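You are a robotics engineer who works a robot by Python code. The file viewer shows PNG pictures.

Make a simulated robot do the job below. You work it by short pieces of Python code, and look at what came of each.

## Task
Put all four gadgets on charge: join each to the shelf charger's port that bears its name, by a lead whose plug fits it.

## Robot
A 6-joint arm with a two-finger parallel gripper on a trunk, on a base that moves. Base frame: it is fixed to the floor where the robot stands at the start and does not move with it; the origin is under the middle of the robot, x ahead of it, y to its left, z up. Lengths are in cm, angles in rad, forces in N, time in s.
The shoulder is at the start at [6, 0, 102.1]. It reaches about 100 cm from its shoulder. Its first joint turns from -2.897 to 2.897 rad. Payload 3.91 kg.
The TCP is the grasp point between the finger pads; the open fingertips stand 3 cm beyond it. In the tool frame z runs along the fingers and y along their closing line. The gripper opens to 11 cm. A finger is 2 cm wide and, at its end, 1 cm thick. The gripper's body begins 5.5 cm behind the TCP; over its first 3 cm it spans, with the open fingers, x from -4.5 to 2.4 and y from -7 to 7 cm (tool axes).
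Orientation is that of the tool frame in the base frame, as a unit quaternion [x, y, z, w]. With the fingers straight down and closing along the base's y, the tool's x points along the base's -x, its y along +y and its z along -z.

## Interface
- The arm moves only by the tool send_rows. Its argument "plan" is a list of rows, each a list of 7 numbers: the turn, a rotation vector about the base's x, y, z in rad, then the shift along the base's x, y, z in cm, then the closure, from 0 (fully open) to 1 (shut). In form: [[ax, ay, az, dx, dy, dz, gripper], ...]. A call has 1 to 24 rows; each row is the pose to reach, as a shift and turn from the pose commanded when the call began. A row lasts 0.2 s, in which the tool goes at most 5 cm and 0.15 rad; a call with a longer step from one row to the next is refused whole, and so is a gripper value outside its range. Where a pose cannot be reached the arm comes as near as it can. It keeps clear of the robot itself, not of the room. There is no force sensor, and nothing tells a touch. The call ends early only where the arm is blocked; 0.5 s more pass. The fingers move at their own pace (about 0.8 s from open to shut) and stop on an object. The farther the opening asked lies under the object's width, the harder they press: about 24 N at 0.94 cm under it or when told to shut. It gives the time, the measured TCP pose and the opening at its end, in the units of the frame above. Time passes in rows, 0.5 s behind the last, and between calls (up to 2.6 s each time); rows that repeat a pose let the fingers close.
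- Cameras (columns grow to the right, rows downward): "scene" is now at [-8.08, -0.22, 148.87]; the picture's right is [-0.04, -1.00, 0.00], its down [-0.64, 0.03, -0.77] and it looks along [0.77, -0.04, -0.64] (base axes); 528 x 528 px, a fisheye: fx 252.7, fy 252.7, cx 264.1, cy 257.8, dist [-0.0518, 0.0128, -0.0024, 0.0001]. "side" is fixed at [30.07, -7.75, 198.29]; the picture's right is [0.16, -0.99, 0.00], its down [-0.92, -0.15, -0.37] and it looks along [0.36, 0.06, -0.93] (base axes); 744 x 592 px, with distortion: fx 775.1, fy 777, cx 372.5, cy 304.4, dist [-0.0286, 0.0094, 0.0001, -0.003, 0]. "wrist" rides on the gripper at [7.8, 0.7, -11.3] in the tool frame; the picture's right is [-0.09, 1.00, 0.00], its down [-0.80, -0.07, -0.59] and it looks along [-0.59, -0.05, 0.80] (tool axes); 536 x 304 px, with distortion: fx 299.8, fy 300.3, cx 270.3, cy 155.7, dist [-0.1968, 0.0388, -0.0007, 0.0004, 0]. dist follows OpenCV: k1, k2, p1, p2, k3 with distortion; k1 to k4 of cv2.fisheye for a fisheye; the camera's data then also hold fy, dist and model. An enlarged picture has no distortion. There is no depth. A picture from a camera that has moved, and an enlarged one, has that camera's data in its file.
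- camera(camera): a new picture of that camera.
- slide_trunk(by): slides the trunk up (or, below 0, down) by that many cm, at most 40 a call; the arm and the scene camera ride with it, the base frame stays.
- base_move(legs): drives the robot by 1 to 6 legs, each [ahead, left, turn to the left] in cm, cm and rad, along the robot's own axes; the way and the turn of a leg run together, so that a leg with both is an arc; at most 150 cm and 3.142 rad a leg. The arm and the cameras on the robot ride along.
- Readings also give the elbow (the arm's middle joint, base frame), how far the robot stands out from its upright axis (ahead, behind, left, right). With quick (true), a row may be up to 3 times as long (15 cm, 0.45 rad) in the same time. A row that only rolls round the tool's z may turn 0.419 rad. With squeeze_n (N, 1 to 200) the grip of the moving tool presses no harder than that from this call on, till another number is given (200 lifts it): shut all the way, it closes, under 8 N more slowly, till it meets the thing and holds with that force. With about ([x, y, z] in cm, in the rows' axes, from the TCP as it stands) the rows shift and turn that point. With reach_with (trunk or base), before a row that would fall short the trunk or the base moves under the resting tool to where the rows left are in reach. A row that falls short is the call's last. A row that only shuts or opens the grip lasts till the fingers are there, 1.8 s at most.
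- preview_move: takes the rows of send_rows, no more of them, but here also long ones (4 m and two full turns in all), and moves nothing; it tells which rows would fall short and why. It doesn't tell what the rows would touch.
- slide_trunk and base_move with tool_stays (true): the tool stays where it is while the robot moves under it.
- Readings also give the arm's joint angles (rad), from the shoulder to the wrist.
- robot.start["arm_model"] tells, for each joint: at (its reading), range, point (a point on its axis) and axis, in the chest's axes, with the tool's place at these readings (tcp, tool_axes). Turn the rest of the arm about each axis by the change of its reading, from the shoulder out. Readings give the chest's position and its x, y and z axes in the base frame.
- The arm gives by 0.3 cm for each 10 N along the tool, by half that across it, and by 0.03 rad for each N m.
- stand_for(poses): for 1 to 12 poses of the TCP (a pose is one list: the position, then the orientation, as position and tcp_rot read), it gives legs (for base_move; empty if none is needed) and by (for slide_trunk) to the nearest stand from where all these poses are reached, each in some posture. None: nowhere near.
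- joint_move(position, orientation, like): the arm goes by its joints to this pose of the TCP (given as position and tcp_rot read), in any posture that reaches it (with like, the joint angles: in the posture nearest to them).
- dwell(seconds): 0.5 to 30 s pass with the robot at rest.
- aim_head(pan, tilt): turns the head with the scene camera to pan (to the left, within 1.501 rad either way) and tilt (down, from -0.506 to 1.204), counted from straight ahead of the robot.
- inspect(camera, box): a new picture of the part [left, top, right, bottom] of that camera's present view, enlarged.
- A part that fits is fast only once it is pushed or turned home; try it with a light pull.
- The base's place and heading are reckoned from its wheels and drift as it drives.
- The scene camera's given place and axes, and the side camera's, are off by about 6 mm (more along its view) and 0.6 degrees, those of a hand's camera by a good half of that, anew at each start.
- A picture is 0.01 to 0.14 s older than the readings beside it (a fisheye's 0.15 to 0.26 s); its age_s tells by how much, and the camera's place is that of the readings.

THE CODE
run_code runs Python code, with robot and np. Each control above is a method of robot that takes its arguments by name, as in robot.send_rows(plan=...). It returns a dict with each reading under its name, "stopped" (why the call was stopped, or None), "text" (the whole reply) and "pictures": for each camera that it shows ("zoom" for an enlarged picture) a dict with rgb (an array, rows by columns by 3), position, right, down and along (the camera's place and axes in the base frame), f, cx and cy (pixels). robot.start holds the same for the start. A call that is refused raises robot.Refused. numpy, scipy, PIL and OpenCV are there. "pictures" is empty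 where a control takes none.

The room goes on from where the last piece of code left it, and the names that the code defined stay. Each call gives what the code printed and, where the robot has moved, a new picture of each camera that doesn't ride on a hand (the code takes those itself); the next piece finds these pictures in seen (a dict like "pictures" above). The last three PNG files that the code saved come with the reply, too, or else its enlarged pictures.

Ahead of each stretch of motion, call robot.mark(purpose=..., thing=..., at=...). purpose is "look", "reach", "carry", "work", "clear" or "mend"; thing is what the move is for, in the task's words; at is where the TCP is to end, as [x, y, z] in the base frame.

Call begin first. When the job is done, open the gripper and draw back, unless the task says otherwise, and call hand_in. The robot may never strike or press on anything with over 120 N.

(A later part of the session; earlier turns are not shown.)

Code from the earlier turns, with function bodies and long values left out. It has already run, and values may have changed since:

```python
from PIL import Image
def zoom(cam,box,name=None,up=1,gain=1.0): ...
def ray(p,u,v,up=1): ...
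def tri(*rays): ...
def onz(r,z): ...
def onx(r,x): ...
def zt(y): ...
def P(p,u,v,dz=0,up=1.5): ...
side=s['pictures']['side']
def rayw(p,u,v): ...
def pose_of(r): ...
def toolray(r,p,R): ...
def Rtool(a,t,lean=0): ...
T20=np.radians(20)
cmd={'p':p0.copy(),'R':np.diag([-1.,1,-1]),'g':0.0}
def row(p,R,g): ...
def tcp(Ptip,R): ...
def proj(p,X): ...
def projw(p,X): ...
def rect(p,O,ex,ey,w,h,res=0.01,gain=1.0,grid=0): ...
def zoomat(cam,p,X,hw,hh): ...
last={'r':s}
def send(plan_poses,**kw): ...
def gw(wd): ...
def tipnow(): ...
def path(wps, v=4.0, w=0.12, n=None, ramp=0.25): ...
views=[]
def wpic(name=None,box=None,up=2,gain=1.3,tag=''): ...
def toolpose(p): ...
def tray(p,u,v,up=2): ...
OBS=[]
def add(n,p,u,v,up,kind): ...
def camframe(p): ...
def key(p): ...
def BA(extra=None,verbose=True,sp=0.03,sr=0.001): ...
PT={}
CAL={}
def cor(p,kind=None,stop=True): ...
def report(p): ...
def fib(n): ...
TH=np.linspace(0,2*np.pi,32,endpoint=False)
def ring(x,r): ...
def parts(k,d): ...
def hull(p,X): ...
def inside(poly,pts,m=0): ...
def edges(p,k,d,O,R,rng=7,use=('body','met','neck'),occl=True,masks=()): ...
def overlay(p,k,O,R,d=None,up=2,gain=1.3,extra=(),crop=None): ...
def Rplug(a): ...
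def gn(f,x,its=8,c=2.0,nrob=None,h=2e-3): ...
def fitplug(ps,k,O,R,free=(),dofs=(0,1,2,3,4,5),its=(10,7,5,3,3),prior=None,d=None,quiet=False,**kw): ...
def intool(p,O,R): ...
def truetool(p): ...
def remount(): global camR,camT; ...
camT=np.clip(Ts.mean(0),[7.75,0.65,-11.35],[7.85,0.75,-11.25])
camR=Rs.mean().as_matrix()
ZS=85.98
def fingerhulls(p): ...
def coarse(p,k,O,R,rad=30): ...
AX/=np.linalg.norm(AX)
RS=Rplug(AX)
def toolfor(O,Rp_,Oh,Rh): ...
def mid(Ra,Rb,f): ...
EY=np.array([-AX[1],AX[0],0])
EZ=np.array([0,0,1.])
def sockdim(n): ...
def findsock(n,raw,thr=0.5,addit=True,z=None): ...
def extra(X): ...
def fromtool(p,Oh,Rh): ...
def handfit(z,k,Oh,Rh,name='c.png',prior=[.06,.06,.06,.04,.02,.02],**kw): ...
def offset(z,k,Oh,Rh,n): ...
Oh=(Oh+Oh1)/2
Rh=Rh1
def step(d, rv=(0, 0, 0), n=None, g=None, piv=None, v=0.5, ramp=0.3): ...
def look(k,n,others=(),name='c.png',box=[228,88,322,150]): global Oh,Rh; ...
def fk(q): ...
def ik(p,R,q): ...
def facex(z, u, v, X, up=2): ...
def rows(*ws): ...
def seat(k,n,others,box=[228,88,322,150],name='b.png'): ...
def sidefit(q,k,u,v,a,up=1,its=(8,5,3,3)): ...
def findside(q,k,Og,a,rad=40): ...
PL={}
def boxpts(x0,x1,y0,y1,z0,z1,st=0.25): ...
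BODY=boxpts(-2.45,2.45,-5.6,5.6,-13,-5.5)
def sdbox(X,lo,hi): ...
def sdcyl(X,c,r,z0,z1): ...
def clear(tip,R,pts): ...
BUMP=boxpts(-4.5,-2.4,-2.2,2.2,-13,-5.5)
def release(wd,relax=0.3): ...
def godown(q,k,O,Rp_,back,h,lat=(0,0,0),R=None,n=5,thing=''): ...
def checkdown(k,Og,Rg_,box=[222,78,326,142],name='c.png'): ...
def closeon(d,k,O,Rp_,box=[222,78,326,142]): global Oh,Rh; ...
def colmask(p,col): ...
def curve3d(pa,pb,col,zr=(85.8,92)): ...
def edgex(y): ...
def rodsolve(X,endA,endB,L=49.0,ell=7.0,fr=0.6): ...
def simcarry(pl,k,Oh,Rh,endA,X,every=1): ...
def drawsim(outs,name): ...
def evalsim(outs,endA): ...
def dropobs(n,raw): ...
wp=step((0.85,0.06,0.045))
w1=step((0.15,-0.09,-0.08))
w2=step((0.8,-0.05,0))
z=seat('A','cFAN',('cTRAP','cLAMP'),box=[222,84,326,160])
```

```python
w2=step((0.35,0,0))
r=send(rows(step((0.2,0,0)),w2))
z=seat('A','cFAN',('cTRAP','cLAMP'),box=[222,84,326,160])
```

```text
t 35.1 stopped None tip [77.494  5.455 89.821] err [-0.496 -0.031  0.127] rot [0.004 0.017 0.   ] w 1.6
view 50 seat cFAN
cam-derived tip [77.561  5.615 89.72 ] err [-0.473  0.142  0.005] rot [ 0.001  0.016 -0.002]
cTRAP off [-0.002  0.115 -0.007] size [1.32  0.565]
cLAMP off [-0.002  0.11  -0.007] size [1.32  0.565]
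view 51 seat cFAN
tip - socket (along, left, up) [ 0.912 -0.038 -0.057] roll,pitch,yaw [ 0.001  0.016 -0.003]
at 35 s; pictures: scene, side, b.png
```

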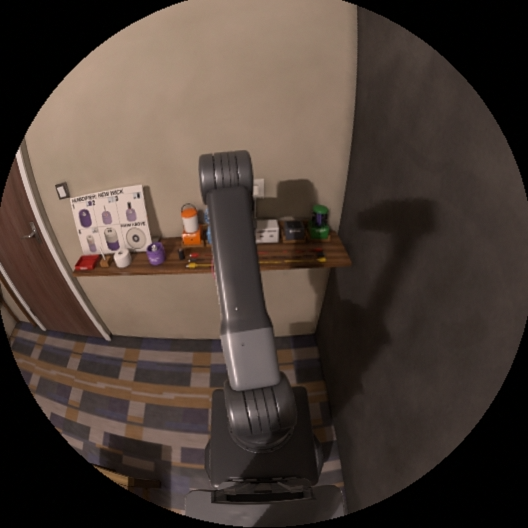

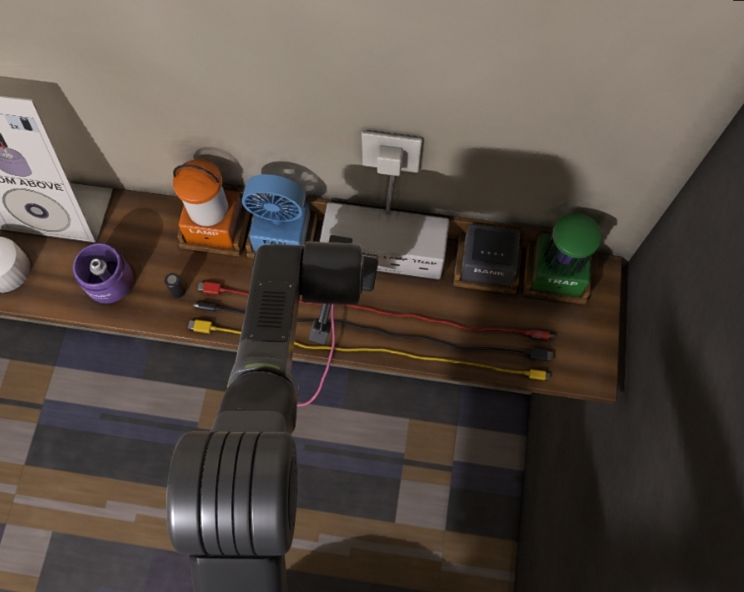

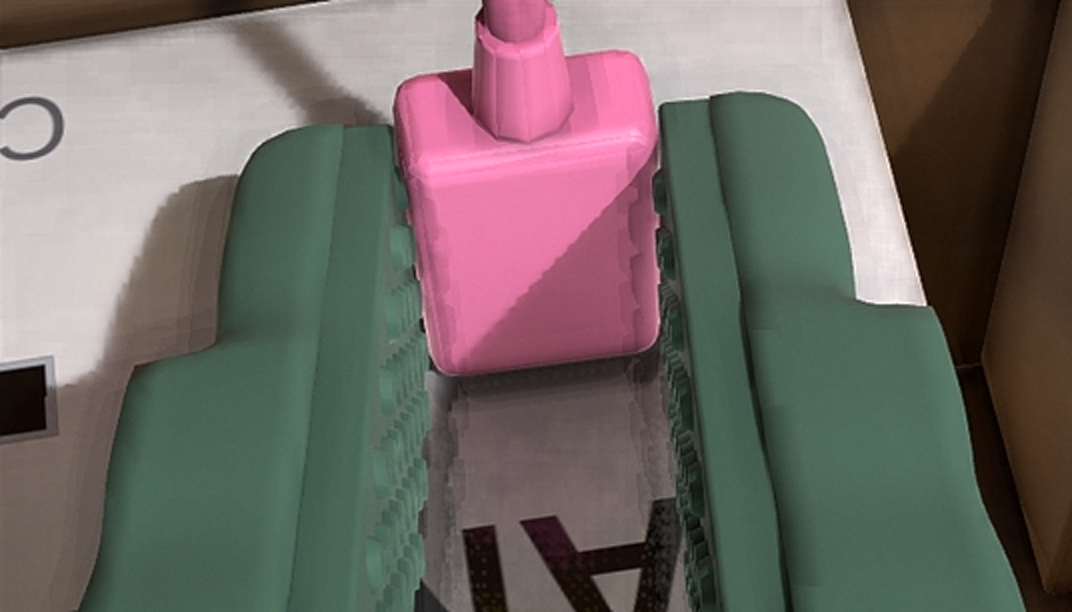

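```python
w2=step((-0.8,0,0))
robot.mark(purpose='work',thing='try the pink plug in port FAN with a light pull',at=list(tcp(w2[0],w2[1])))
r=send(rows(step((-0.45,0,0)),w2))
z=seat('A','cFAN',('cTRAP','cLAMP'),box=[222,84,326,160])
zR=zoom('side',[495,300,595,390],'a.png',1.5,1.6);qR=cor(zR)
for n,k in [('redR','B'),('blkR','A'),('yelR','C')]: PL[n]=findside(qR,k,PL[n][0],PL[n][1][:,0],25)
```

```text
t 35.8 stopped None tip [77.53   5.468 89.785] err [0.274 0.002 0.057] rot [ 0.003 -0.008 -0.001] w 1.6
view 52 seat cFAN
cam-derived tip [77.393  5.558 89.673] err [ 0.159  0.097 -0.043] rot [ 0.003 -0.007 -0.002]
cTRAP off [ 0.001 -0.065 -0.11 ] size [1.33 0.57]
cLAMP off [ 0.001 -0.035 -0.112] size [1.33  0.565]
view 53 seat cFAN
tip - socket (along, left, up) [ 0.823 -0.007 -0.002] roll,pitch,yaw [ 0.002 -0.008 -0.001]
B O [ 72.51  -28.097  86.53 ] axis [ 0.016 -1.     0.   ] roll 0.0 n 165 med 0.03 {}
A O [ 69.317 -28.137  86.43 ] axis [ 0.021 -1.     0.   ] roll 0.0 n 181 med 0.37 {}
C O [ 66.116 -28.173  86.38 ] axis [ 0.02 -1.    0.  ] roll 0.0 n 166 med 0.21 {}
at 36 s; pictures: scene, side, b.png, a.png
```

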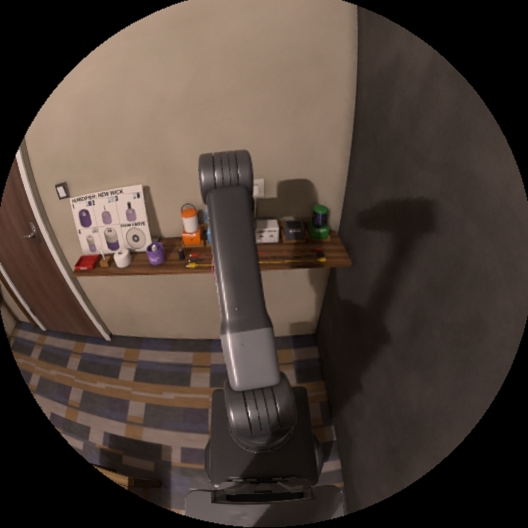

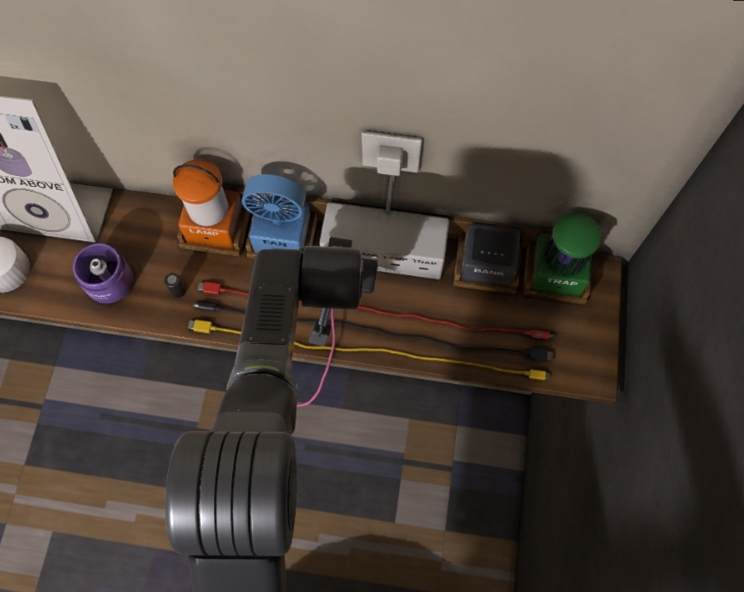

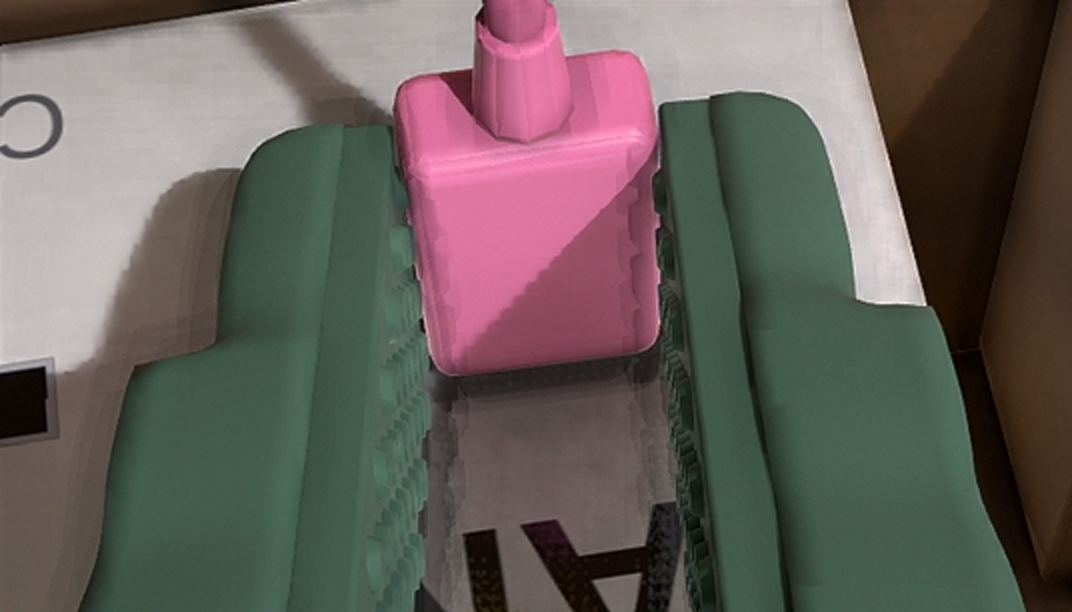

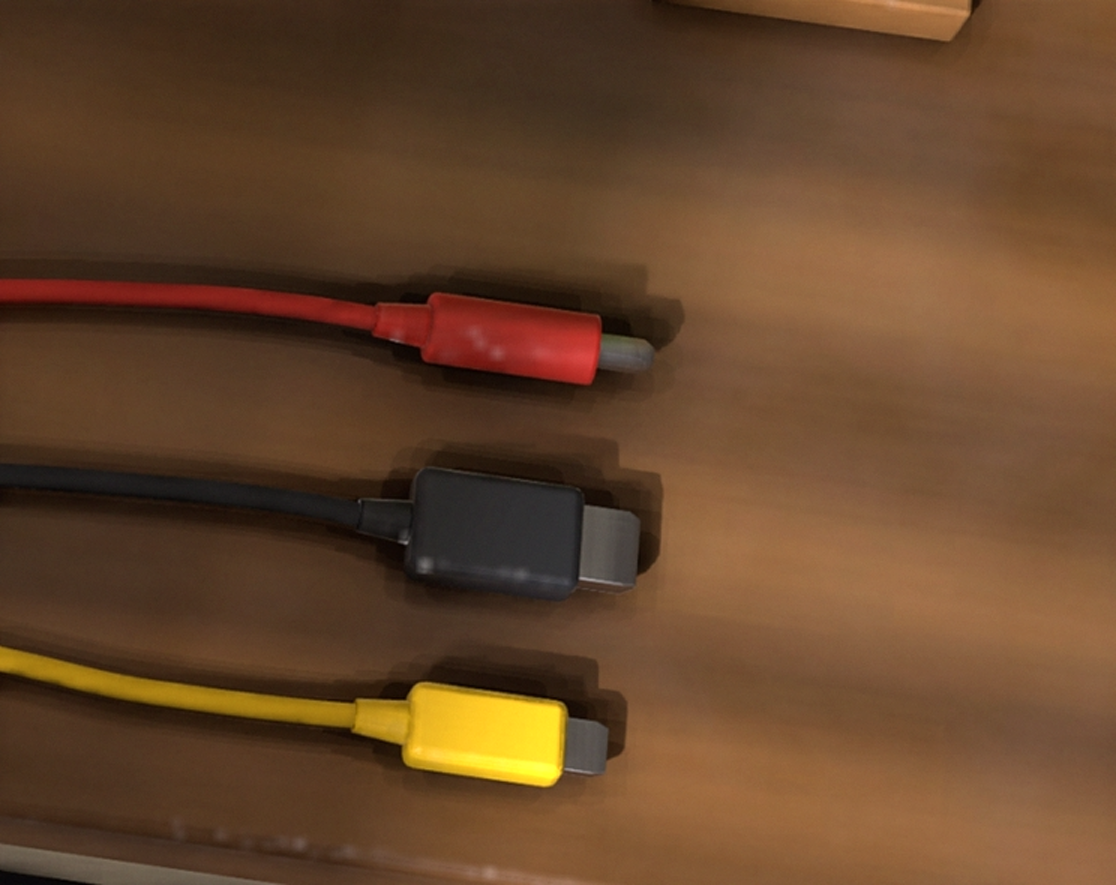

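```python
def letgo(wd,relax,thing):
    robot.mark(purpose='clear',thing=thing,at=list(cmd['p']-3*cmd['R'][:,2]))
    w1=step((relax,0,0));return send(rows(w1,(w1[0],w1[1],gw(wd))))
def minclear(pl): return min(min(list(clear(a+3*b[:,2],b,np.r_[BODY,BUMP]).values())+[9]) for a,b,c in pl)
def hoverfit(k,Og,Rg_,box=[222,54,322,112],rad=30):
    z=wpic(None,box,tag='hover');z['r']=last['r'];report(z);q=cor(z)
    O=coarse(q,k,Og,Rg_,rad);O,R,_=fitplug([q],k,O,Rg_,dofs=(0,1,2,5),its=(6,4,3,3,2.5))
    Image.fromarray(overlay(q,k,O,R)).save('c.png');wpic('a.png',tag='hover raw');return q,O,R
letgo(2.5,0.2,'large plug of the pink lead')
zz=wpic('b.png',[222,84,326,160],tag='released cFAN')
O,Rp_=PL['yelR'];Rg=Rtool(Rp_[:,0],T20);G=O-Rp_[:,0]*1.3;G[2]=ZS+0.4;H=G-3.3*Rg[:,2]
R1=cmd['R'];t0=tipnow()
robot.mark(purpose='reach',thing='small plug of the yellow lead',at=list(tcp(G,Rg)))
pl=path([(t0-2.8*R1[:,2],R1,gw(2.5)),((72.5,-2,94),mid(R1,Rg,0.2),gw(2.3)),((67,-21,92.5),mid(R1,Rg,0.92),gw(1.9)),(H,Rg,gw(1.9))],v=4.0,w=0.13,ramp=0.2)
print(len(pl),minclear(pl));r=send(pl)
q,O,Rp_=hoverfit('C',O,Rp_)
```

```text
t 36.6 stopped None tip [77.457  5.207 89.817] err [ 0.034 -0.261  0.107] rot [ 0.003  0.005 -0.003] w 2.54
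view 54 released cFAN
17 9
t 41.2 stopped None tip [ 66.119 -25.752  89.466] err [ 0.052 -0.021 -0.01 ] rot [0.005 0.001 0.002] w 1.92
view 55 hover
cam-derived tip [ 66.153 -25.707  89.474] err [ 0.084  0.037 -0.007] rot [0.004 0.004 0.001]
C O [ 66.152 -28.237  86.409] axis [ 0.016 -1.     0.   ] roll 0.0 n 234 med 0.24 {}
view 56 hover raw
at 41 s; pictures: scene, side, b.png, c.png, a.png
```

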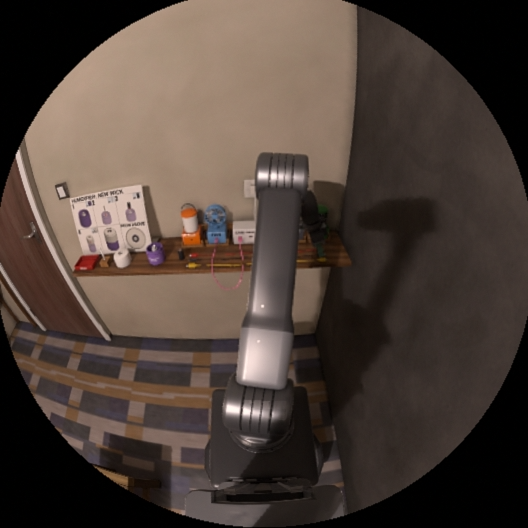

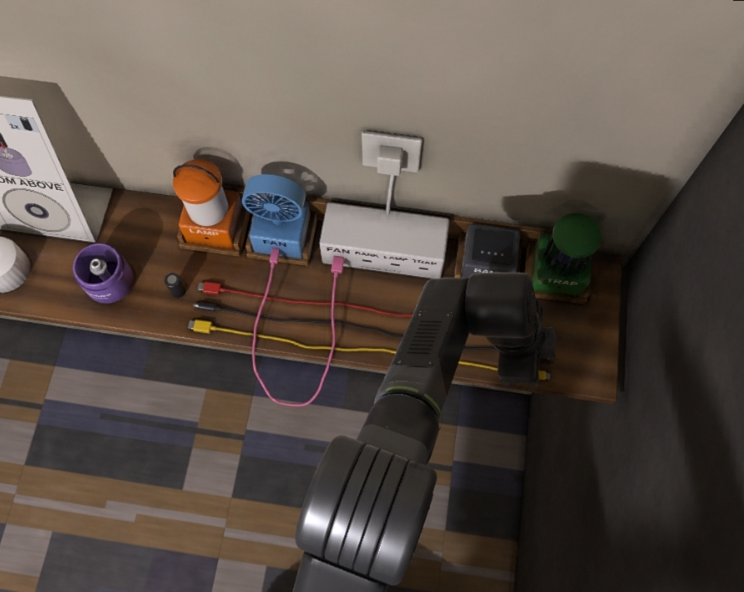

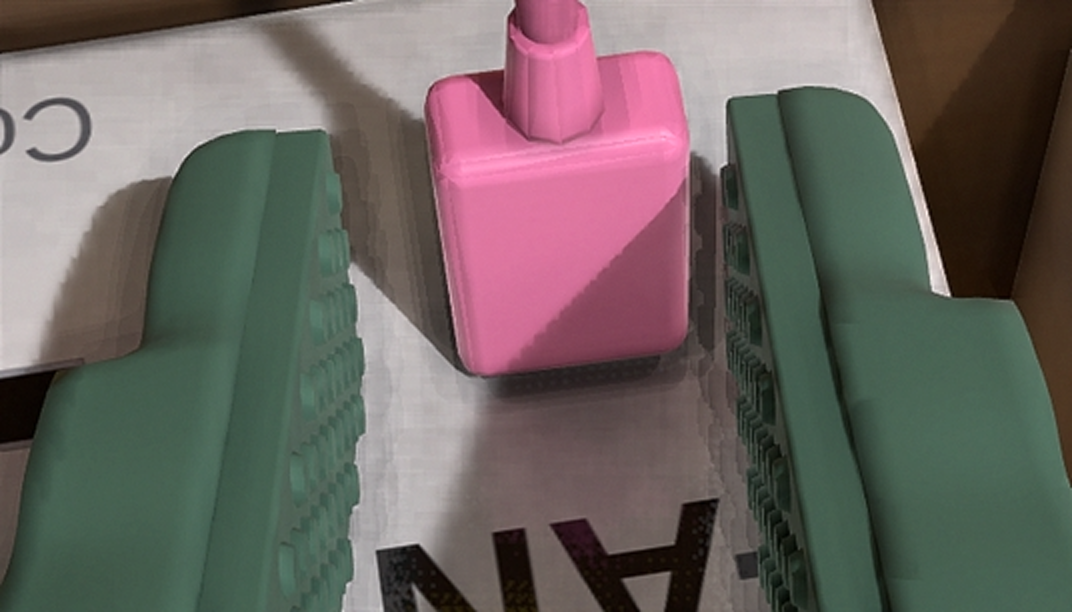

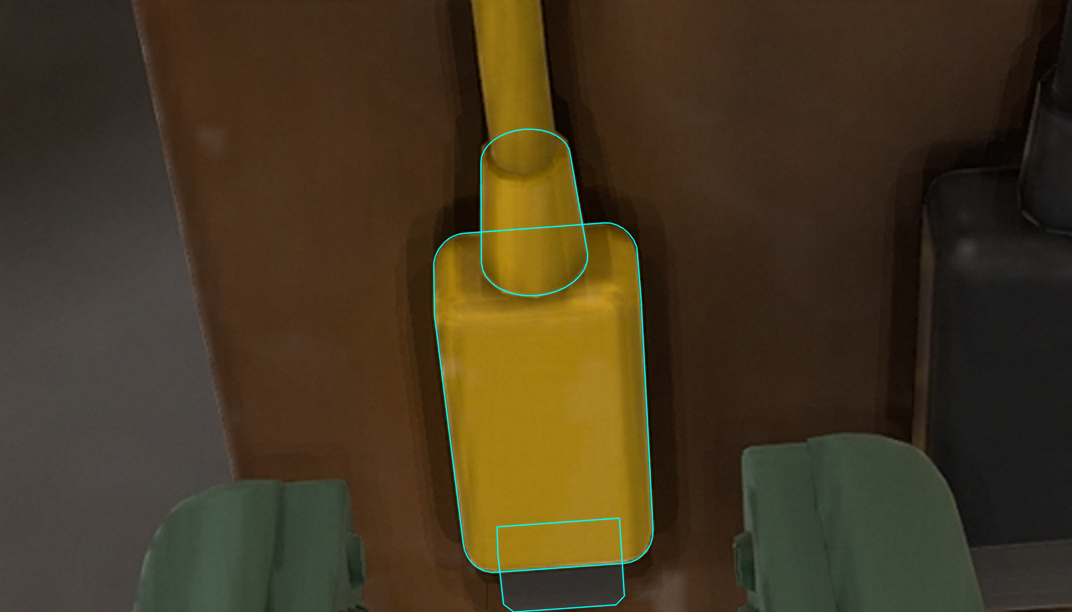

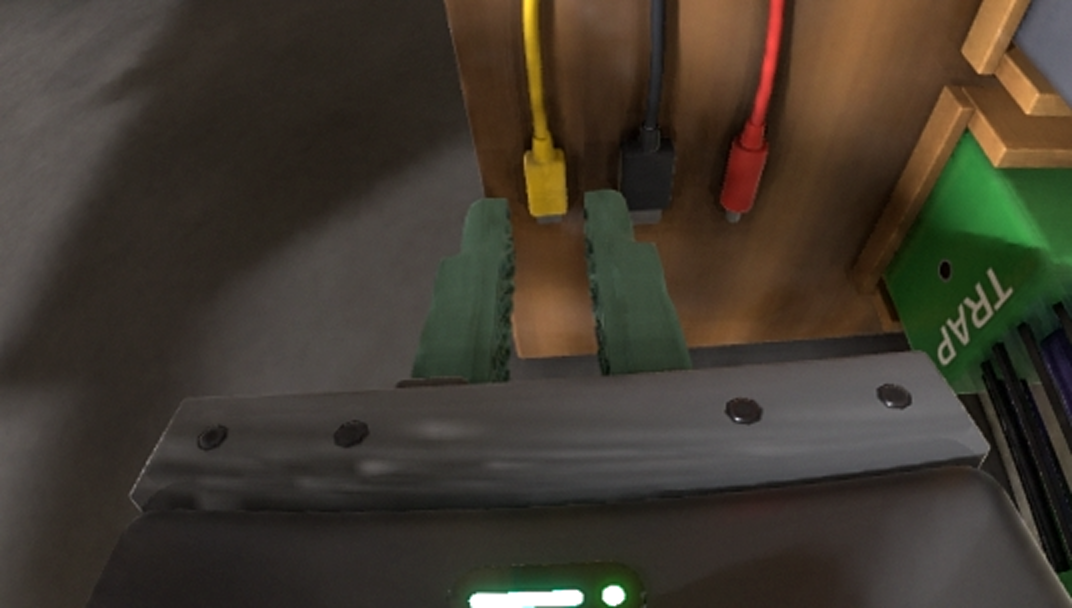

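```python
def seatcheck(items,name='a.png'):
    tiles=[]
    for n,k in items:
        z=zoomat('side',cor(side),PT[n]-AX*1.2,31,25);qq=cor(z)
        O=PT[n].copy();O=coarse(qq,k,O,RS,8);O=onz((qq['position'],(O-qq['position'])/np.linalg.norm(O-qq['position'])),PT[n][2])
        O,R,_=fitplug([qq],k,O,RS,dofs=(0,1,5),its=(6,4,3,3),use=('body','neck'),quiet=True)
        print(n,'body front - socket plane',np.round(RS.T@(O-PT[n]),3),'yaw',round(float(R[:,0]@EY),3))
        tiles.append(rect(qq,PT[n]-AX*1.0+[0,0,0.2],-EY,-AX,3.6,5.6,0.01,1.6))
    Image.fromarray(np.hstack(tiles)).save(name)
seatcheck([('gFAN','C'),('cFAN','A')])
raw=views[-1];im=findsock('gTRAP',raw);Image.fromarray(im).save('b.png')
for n,k,P_ in (('yelR_neck','C',None),): pass
```

```text
gFAN body front - socket plane [-0.036 -0.069  0.   ] yaw 0.004
cFAN body front - socket plane [ 0.052 -0.036  0.   ] yaw 0.001
gTRAP off [ 0.    -0.001  0.095] size [0.652 0.652]
at 41 s; pictures: a.png, b.png
```

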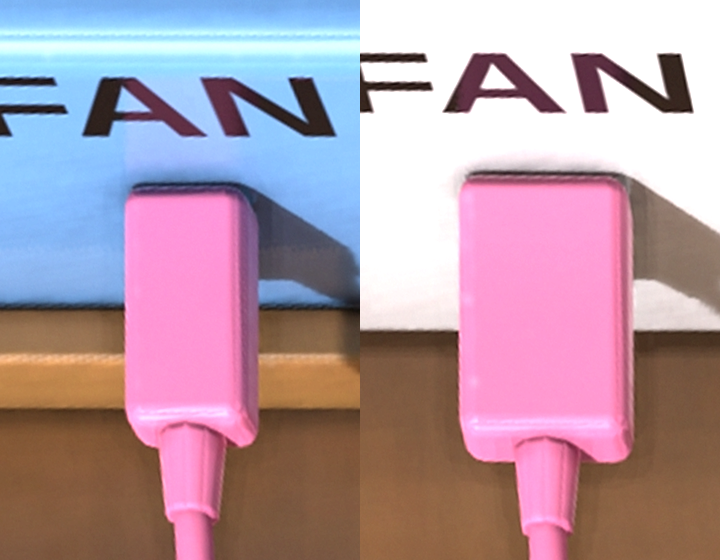

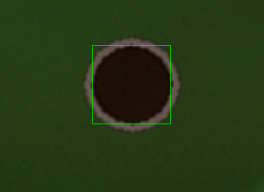

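```python
r=godown(q,'C',O,Rp_,1.35,0.30,thing='small plug of the yellow lead')
zd,Od,Rd=checkdown('C',O,Rp_)
```

```text
want [ 66.131 -26.887  86.309] move [-0.022 -1.18  -3.165] {}
t 42.6 stopped None tip [ 66.229 -26.952  86.426] err [ 0.184 -0.041  0.115] rot [0.005 0.001 0.002] w 1.92
view 57 down
cam-derived tip [ 66.231 -27.009  86.335] err [ 0.185 -0.084  0.02 ] rot [0.005 0.003 0.001]
C O [ 66.092 -28.327  86.332] axis [ 0.014 -1.     0.   ] roll 0.0 n 254 med 0.2 {}
P in plug frame [-1.316  0.158  0.003] corner heights [0.08, 0.08, 0.07, 0.07] in tool [-1.236 -0.166  3.447] yaw -0.006
at 43 s; pictures: scene, side, c.png
```

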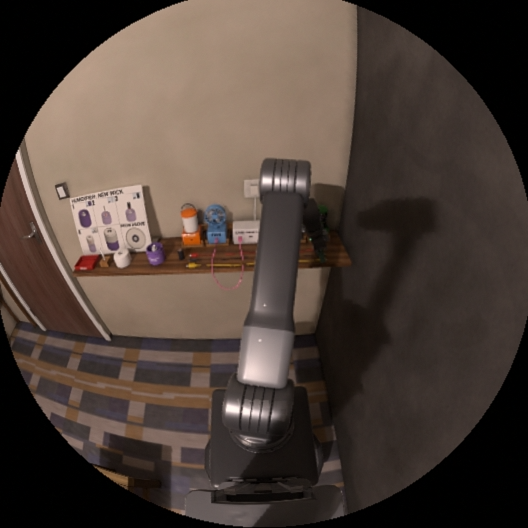

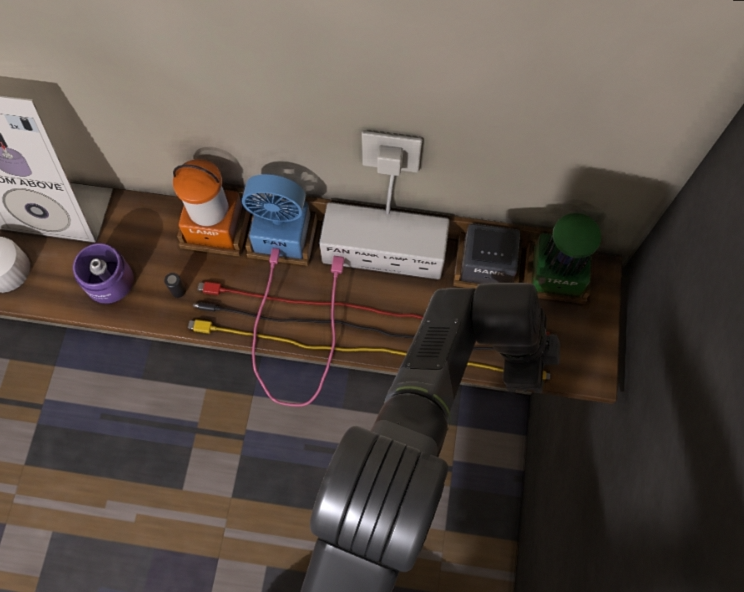

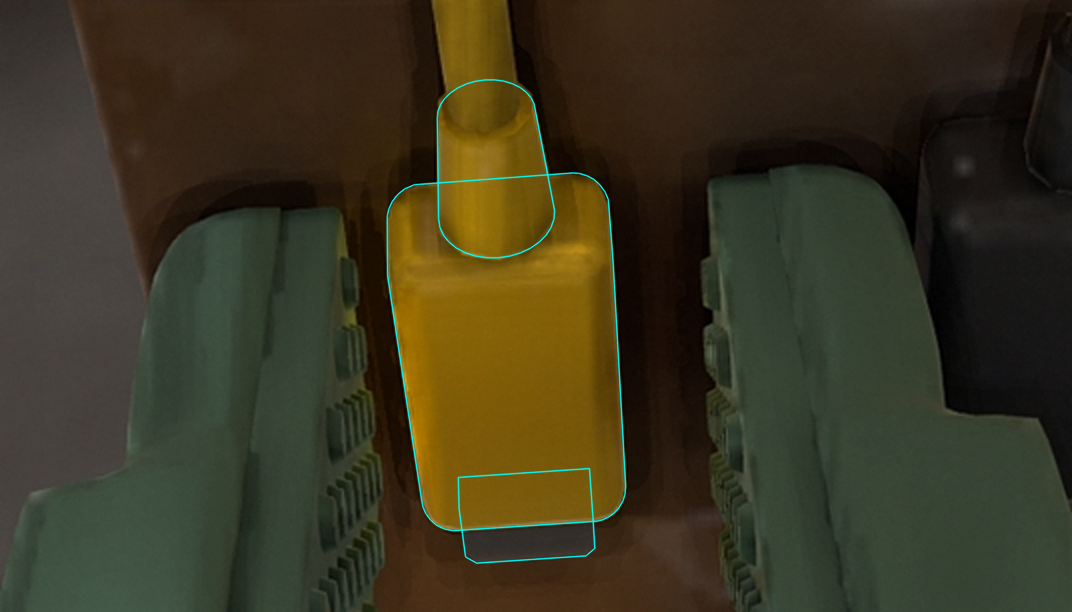

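```python
Odown=intool(cor(zd),Od,Rd)[0]
zg=closeon((0,0,0),'C',Od,Rd)
def blend(Oh,Odown):
    # keep the ray of the gripped picture, take the depth from the picture with open fingers
    c=camT+camR@CAL['wrist'][:3];return c+(Oh-c)*(0.75*np.linalg.norm((Odown-c)[[0,2]])/np.linalg.norm((Oh-c)[[0,2]])+0.25)
Oh=blend(Oh,Odown);print(Oh)
assert 1.05<last['r']['width']<1.3
tp,Rt=toolfor(PT['gBANK']-AX*(0.64+1.3),RS,Oh,Rh);R1=cmd['R'];t0=tipnow()
robot.mark(purpose='carry',thing='small plug of the yellow lead to the BANK socket',at=list(tcp(tp,Rt)))
pl=path([(t0+[0.5,0.6,2.3],R1,1),((70.5,-23,90.3),mid(R1,Rt,0.45),1),((73.8,-18.2,89.9),mid(R1,Rt,0.93),1),(tp,Rt,1)],v=2.5,w=0.13,ramp=0.15)
print(len(pl),minclear(pl));r=send(pl)
z,a,b,e,rv=look('C','gBANK',('gTRAP','gBANK','cTRAP','cLAMP','cBANK'),box=[224,84,324,160])
```

```text
t 43.1 stopped None tip [ 66.216 -27.01   86.426] err [ 0.174 -0.071  0.105] rot [-0.005  0.002  0.003] w 1.17
view 58 grip
cam-derived tip [ 66.313 -26.977  86.314] err [ 0.266 -0.052 -0.001] rot [-0.003  0.004  0.001]
C O [ 66.354 -28.242  86.336] axis [ 0.026 -1.     0.01 ] roll 0.014 n 245 med 0.29 {}
in hand [-1.196  0.015  3.417] P in plug frame [-1.266 -0.008 -0.009]
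[[-0.942 -0.001 -0.336]
 [ 0.006  1.    -0.018]
 [ 0.336 -0.018 -0.942]]
[-1.214  0.014  3.447]
16 9
t 46.8 stopped None tip [ 76.066 -17.694  89.554] err [ 0.09  -0.138  0.016] rot [0.001 0.001 0.001] w 1.17
view 59 look gBANK
cam-derived tip [ 76.083 -17.551  89.668] err [0.105 0.01  0.129] rot [-0.     0.002  0.   ]
gTRAP off [-0.001  0.055  0.125] size [0.652 0.652]
gBANK off [-0.001  0.062  0.125] size [0.955 0.36 ]
cTRAP off [-0.001  0.045  0.123] size [1.32  0.565]
cLAMP off [-0.001  0.045  0.123] size [1.32  0.565]
stop corr [-0.    -0.032 -0.078 -0.     0.001 -0.   ]
view 60 plug gBANK
C O [ 77.45  -17.568  89.484] axis [1.    0.011 0.003] roll -0.027 n 216 med 0.61 {}
in hand [-1.264  0.008  3.55 ] turn [-0.026 -0.006 -0.005] tip moved [ 0.081 -0.011 -0.077]
tip - socket (along, left, up) [-1.212 -0.051  0.017] roll,pitch,yaw [-0.     0.003 -0.   ]
tip - socket (along, left, up) [-1.131 -0.062 -0.06 ] roll,pitch,yaw [-0.027 -0.003 -0.005]
at 47 s; pictures: scene, side, a.png, c.png, b.png
```

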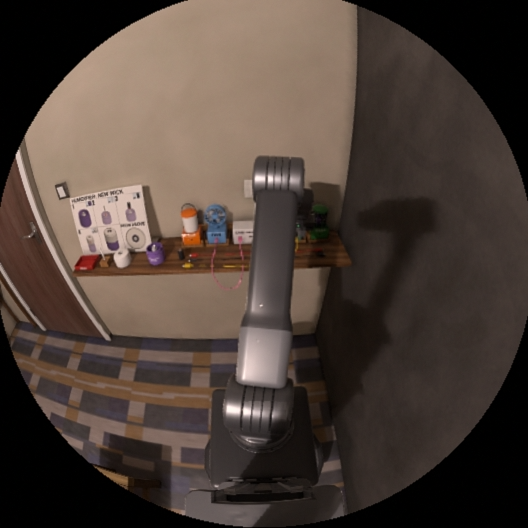

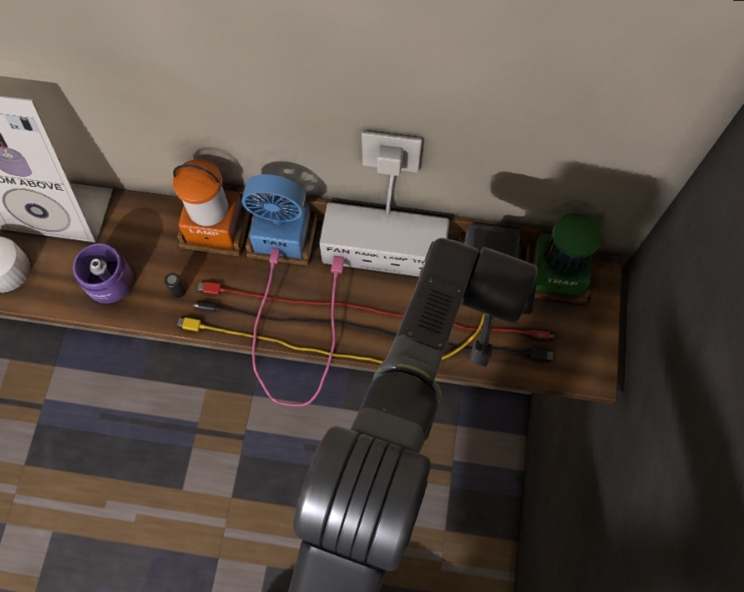

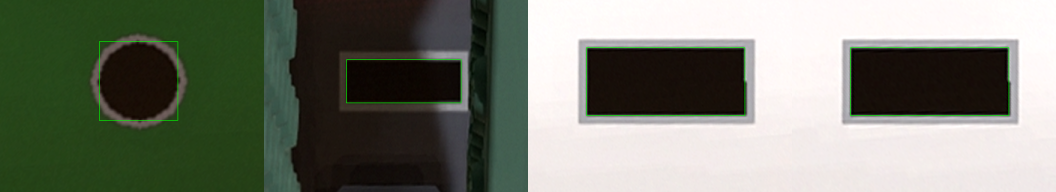

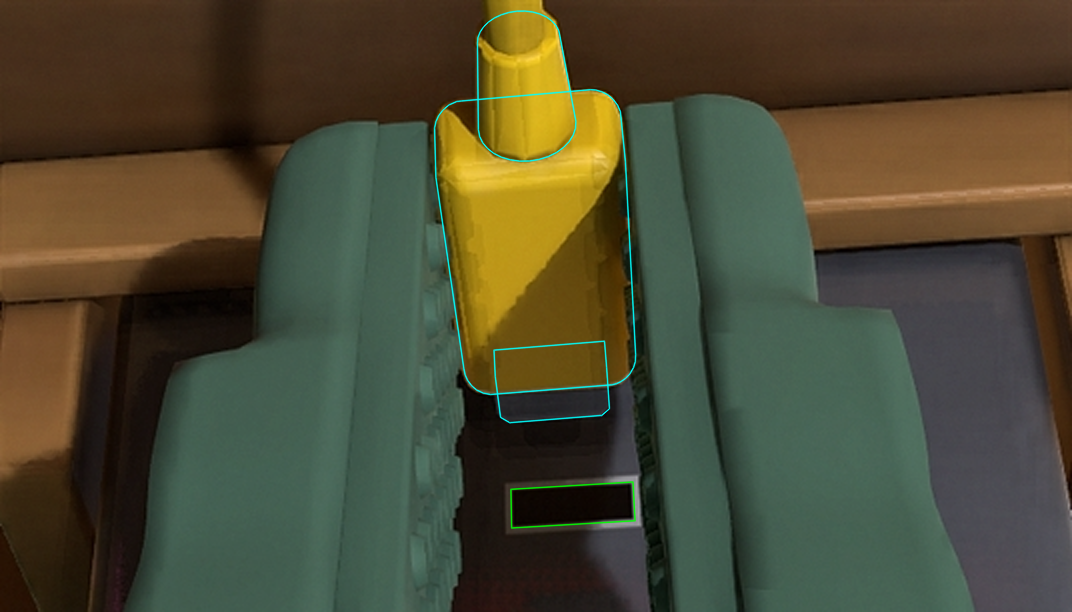

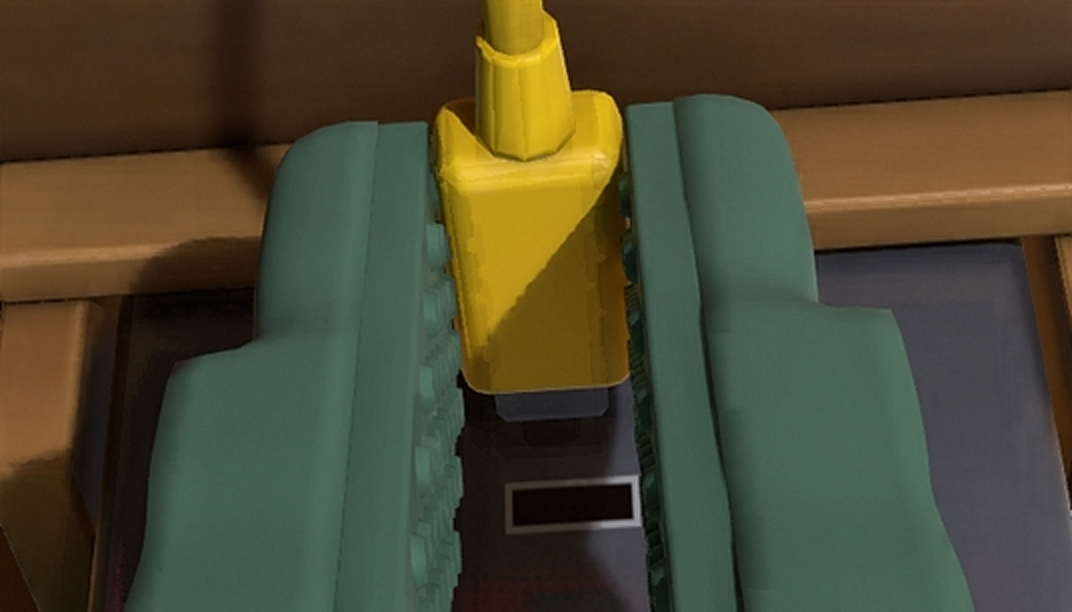

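```python
wp=step((0.95,0.03,0.0))
robot.mark(purpose='carry',thing='small plug of the yellow lead to the BANK socket',at=list(tcp(wp[0],wp[1])))
r=send(path([wp],n=3,ramp=0.3))
z,a,b,e,rv=look('C','gBANK',('gTRAP','cTRAP','cLAMP'),box=[228,88,322,150])
```

```text
t 47.8 stopped None tip [ 76.936 -17.484  89.574] err [0.01  0.027 0.036] rot [0.001 0.001 0.001] w 1.17
view 61 look gBANK
cam-derived tip [ 77.083 -17.449  89.627] err [0.156 0.067 0.088] rot [-0.     0.003  0.   ]
gTRAP off [ 0.001 -0.031  0.026] size [0.649 0.649]
cTRAP off [ 0.002 -0.13   0.007] size [1.32  0.565]
cLAMP off [ 0.002 -0.14   0.002] size [1.32  0.565]
stop corr [-0.039  0.045  0.024  0.001  0.     0.   ]
view 62 plug gBANK
C O [ 78.54  -17.358  89.455] axis [1.    0.011 0.005] roll -0.054 n 207 med 0.53 {}
in hand [-1.346  0.023  3.682] turn [-0.055 -0.008 -0.007] tip moved [ 0.203  0.001 -0.173]
tip - socket (along, left, up) [-0.27   0.156  0.099] roll,pitch,yaw [0.001 0.003 0.001]
tip - socket (along, left, up) [-0.068  0.157 -0.074] roll,pitch,yaw [-0.054 -0.005 -0.006]
at 48 s; pictures: scene, side, a.png, c.png, b.png
```

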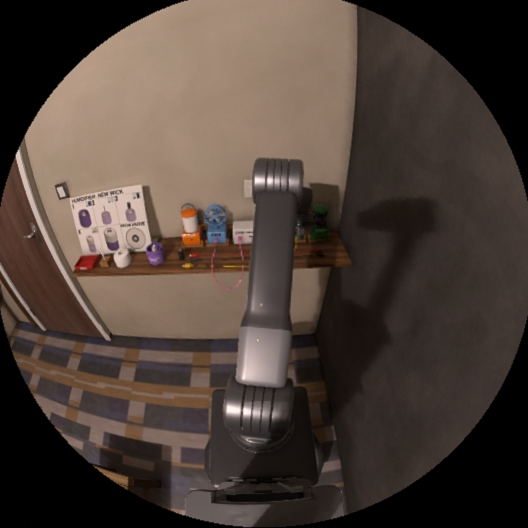

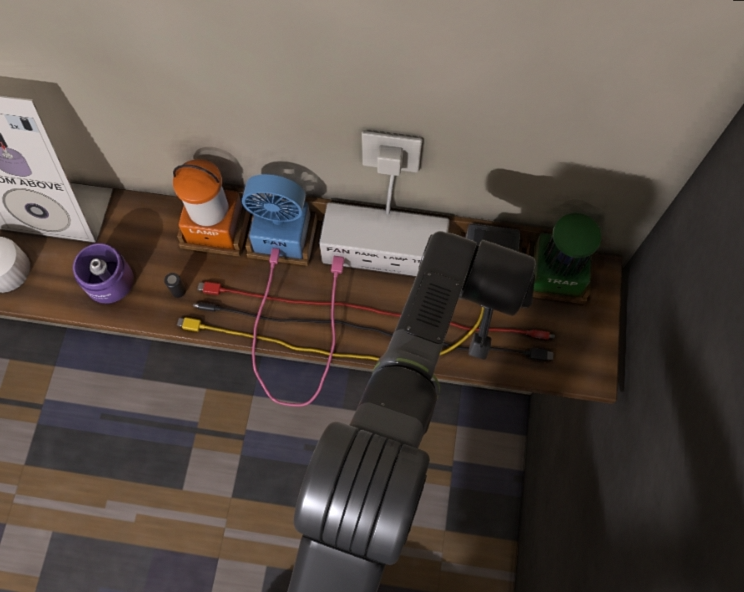

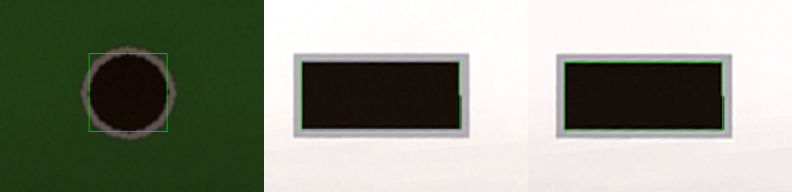

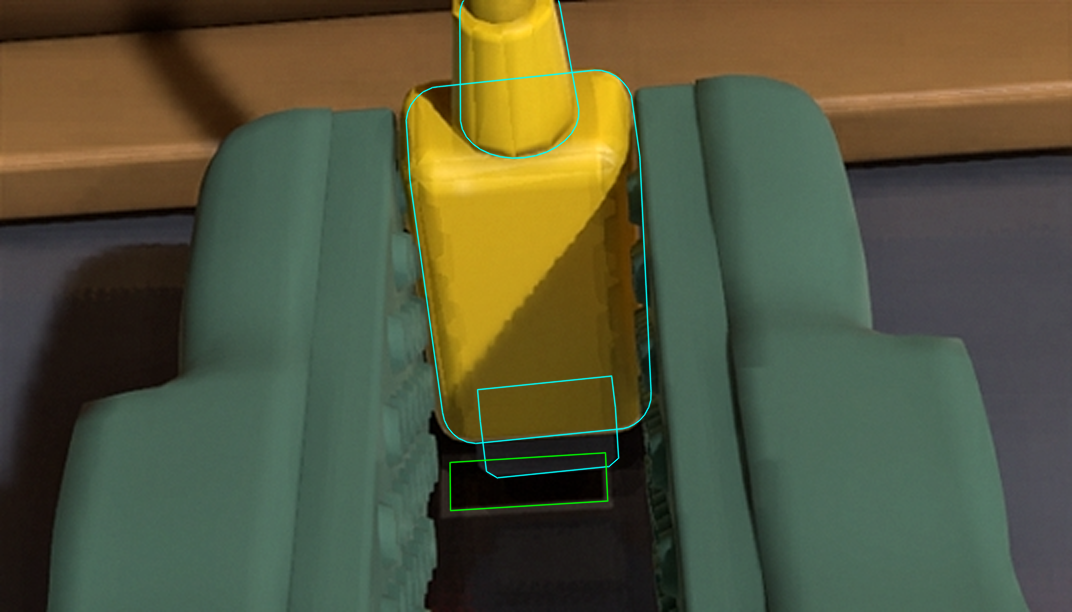

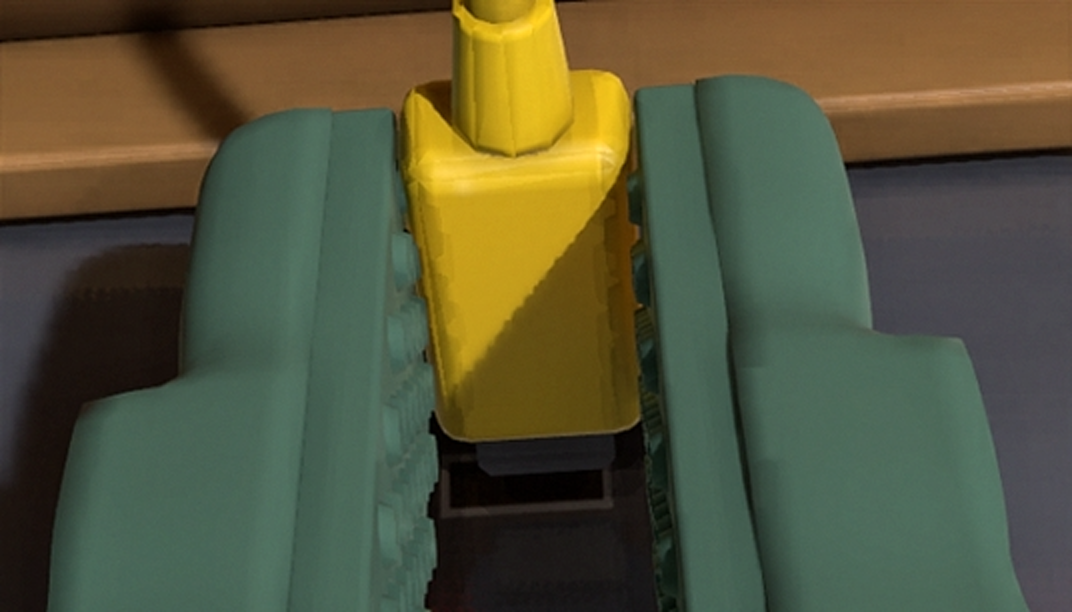

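```python
def showprior(z,k,n,gain=3.0,name='c.png'):
    q=cor(z);wd,ht=sockdim(n)
    S=PT[n]+np.array([sy*wd/2*EY+sz*ht/2*EZ for sy,sz in((-1,-1),(1,-1),(1,1),(-1,1))]) if k!='B' else PT[n]+np.c_[np.cos(TH),np.sin(TH)]@np.array([EY,EZ])*wd/2
    qq=dict(q);qq['rgb']=(255*(q['rgb']/255.)**0.55).astype(np.uint8)
    u,v=proj(q,PT[n]);u,v=int(u*4),int(v*4);a=overlay(qq,k,*fromtool(q,Oh,Rh),extra=[S],up=4,gain=1.2);b=overlay(qq,None,None,None,up=4,gain=1.2)
    sl=(slice(max(v-330,0),v+130),slice(max(u-280,0),u+320));Image.fromarray(np.hstack([a[sl],b[sl]])).save(name)
showprior(z,'C','gBANK')
```

```text
at 48 s; pictures: c.png
```

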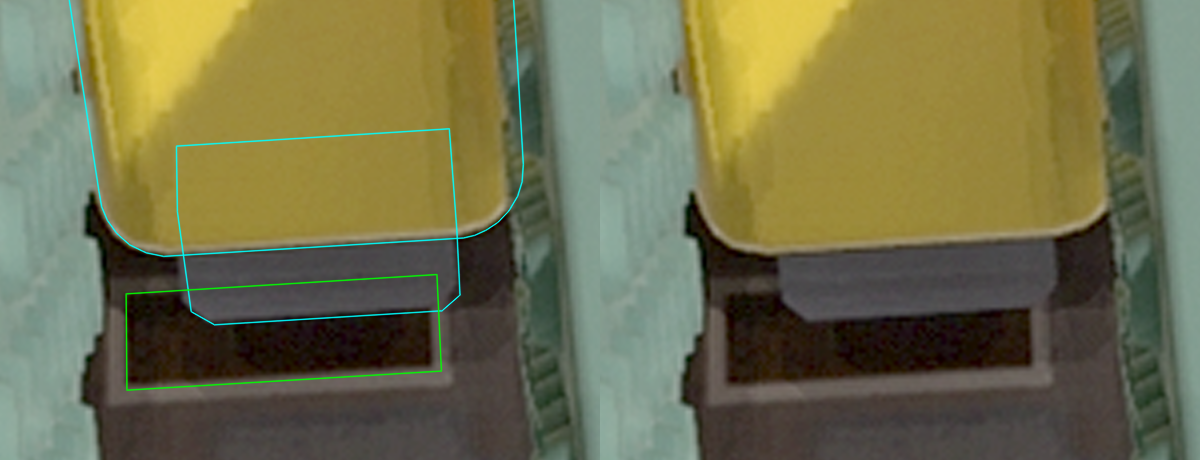

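```python
def easein(l,u,gap,thing,depth=0.35):
    ws=[step((gap*0.3,l,u)),step((gap*0.3+(gap*0.7+depth)/2,l,u)),step((gap+depth,l,u))]
    robot.mark(purpose='work',thing=thing,at=list(tcp(ws[-1][0],ws[-1][1])));return send(rows(*ws))
r=easein(-0.16,-0.08,0.27,'push the yellow plug into the BANK socket')
z=seat('C','gBANK',('gTRAP','cTRAP','cLAMP'));showprior(z,'C','gBANK')
```

```text
t 48.9 stopped None tip [ 77.634 -17.665  89.5  ] err [ 0.098 -0.004  0.046] rot [ 0.002  0.005 -0.001] w 1.17
view 63 seat gBANK
cam-derived tip [ 77.493 -17.632  89.593] err [-0.057  0.033  0.134] rot [ 0.     0.007 -0.002]
gTRAP off [ 0.001 -0.067 -0.008] size [0.656 0.656]
cTRAP off [-0.     0.025  0.005] size [1.33 0.57]
cLAMP off [-0.001  0.042  0.002] size [1.325 0.565]
view 64 seat gBANK
tip - socket (along, left, up) [ 0.226 -0.081 -0.006] roll,pitch,yaw [ 0.     0.007 -0.002]
at 49 s; pictures: scene, side, b.png, c.png
```

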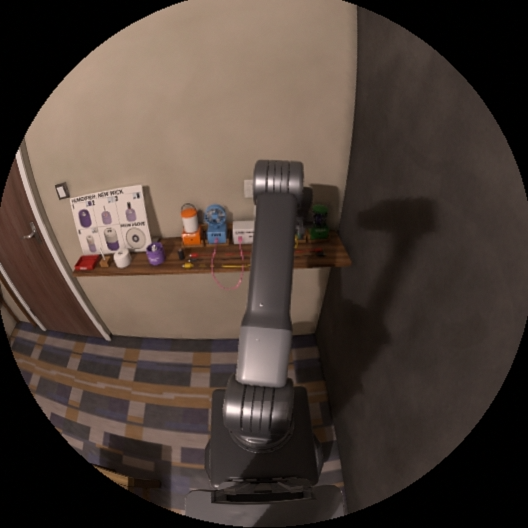

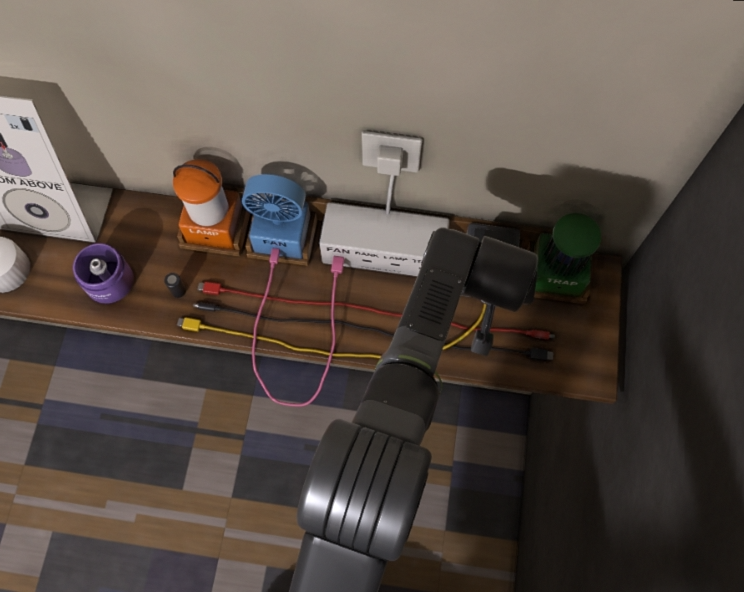

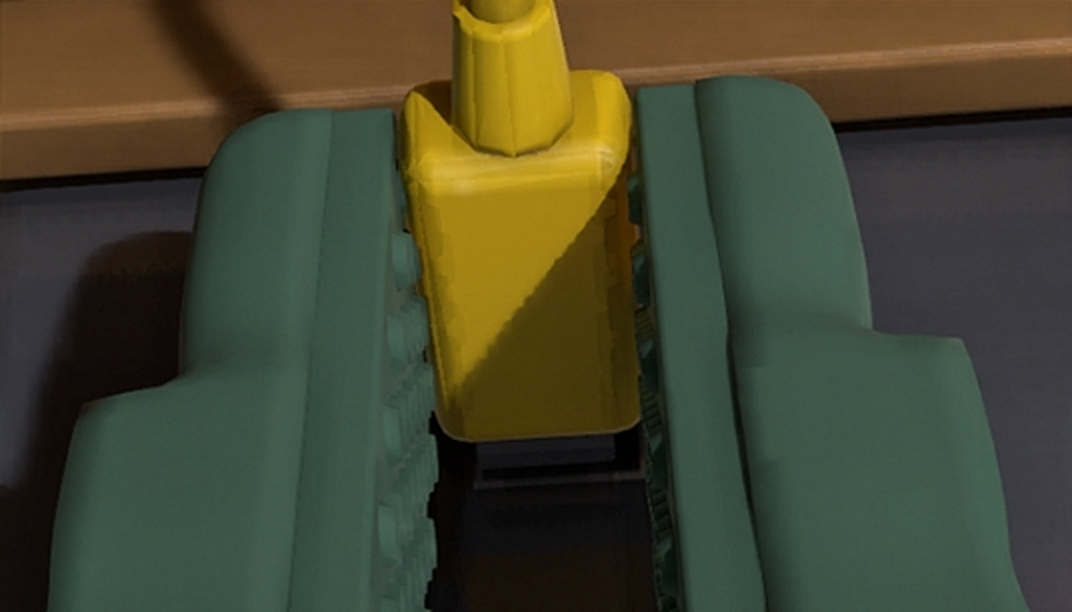

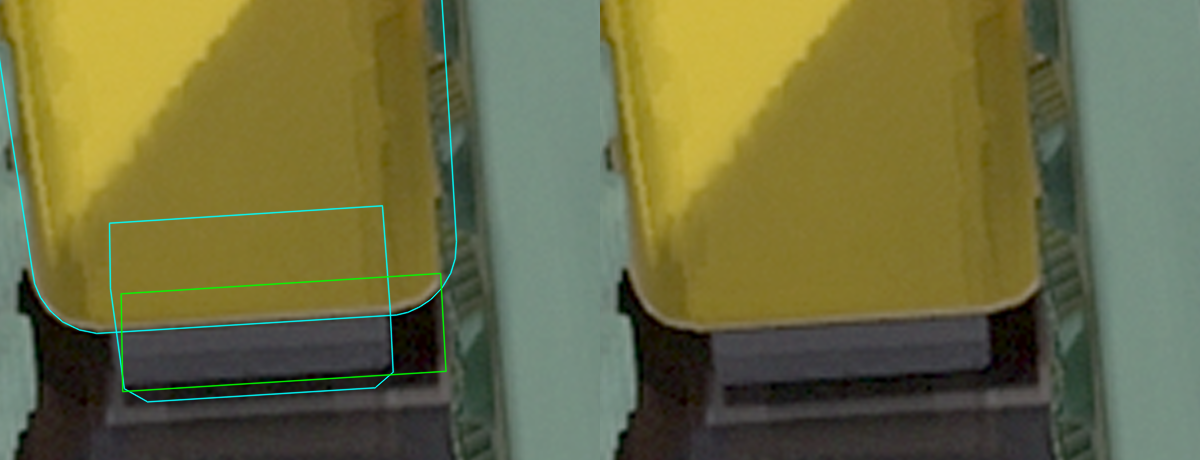

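```python
def pushhome(d,l,u,thing):
    ws=[step((d*0.3,l,u)),step((d*0.7,l,u)),step((d,l,u))]
    robot.mark(purpose='work',thing=thing,at=list(tcp(ws[-1][0],ws[-1][1])));return send(rows(*ws))
r=pushhome(0.9,0.07,0,'push the yellow plug into the BANK socket')
z=seat('C','gBANK',('gTRAP','cTRAP','cLAMP'));zp=wpic('a.png',[200,70,360,180],gain=2.2)
```

```text
t 49.7 stopped None tip [ 78.145 -17.565  89.48 ] err [-0.261  0.012  0.036] rot [0.001 0.015 0.   ] w 1.17
view 65 seat gBANK
cam-derived tip [ 78.159 -17.613  89.516] err [-0.289 -0.033  0.057] rot [0.002 0.017 0.   ]
gTRAP off [ 0.001 -0.036 -0.024] size [0.65 0.65]
cTRAP off [ 0.002 -0.1   -0.007] size [1.32  0.565]
cLAMP off [ 0.002 -0.11  -0.002] size [1.32  0.565]
view 66 seat gBANK
tip - socket (along, left, up) [ 0.81  -0.017 -0.017] roll,pitch,yaw [0.003 0.017 0.001]
view 67
at 50 s; pictures: scene, side, b.png, a.png
```

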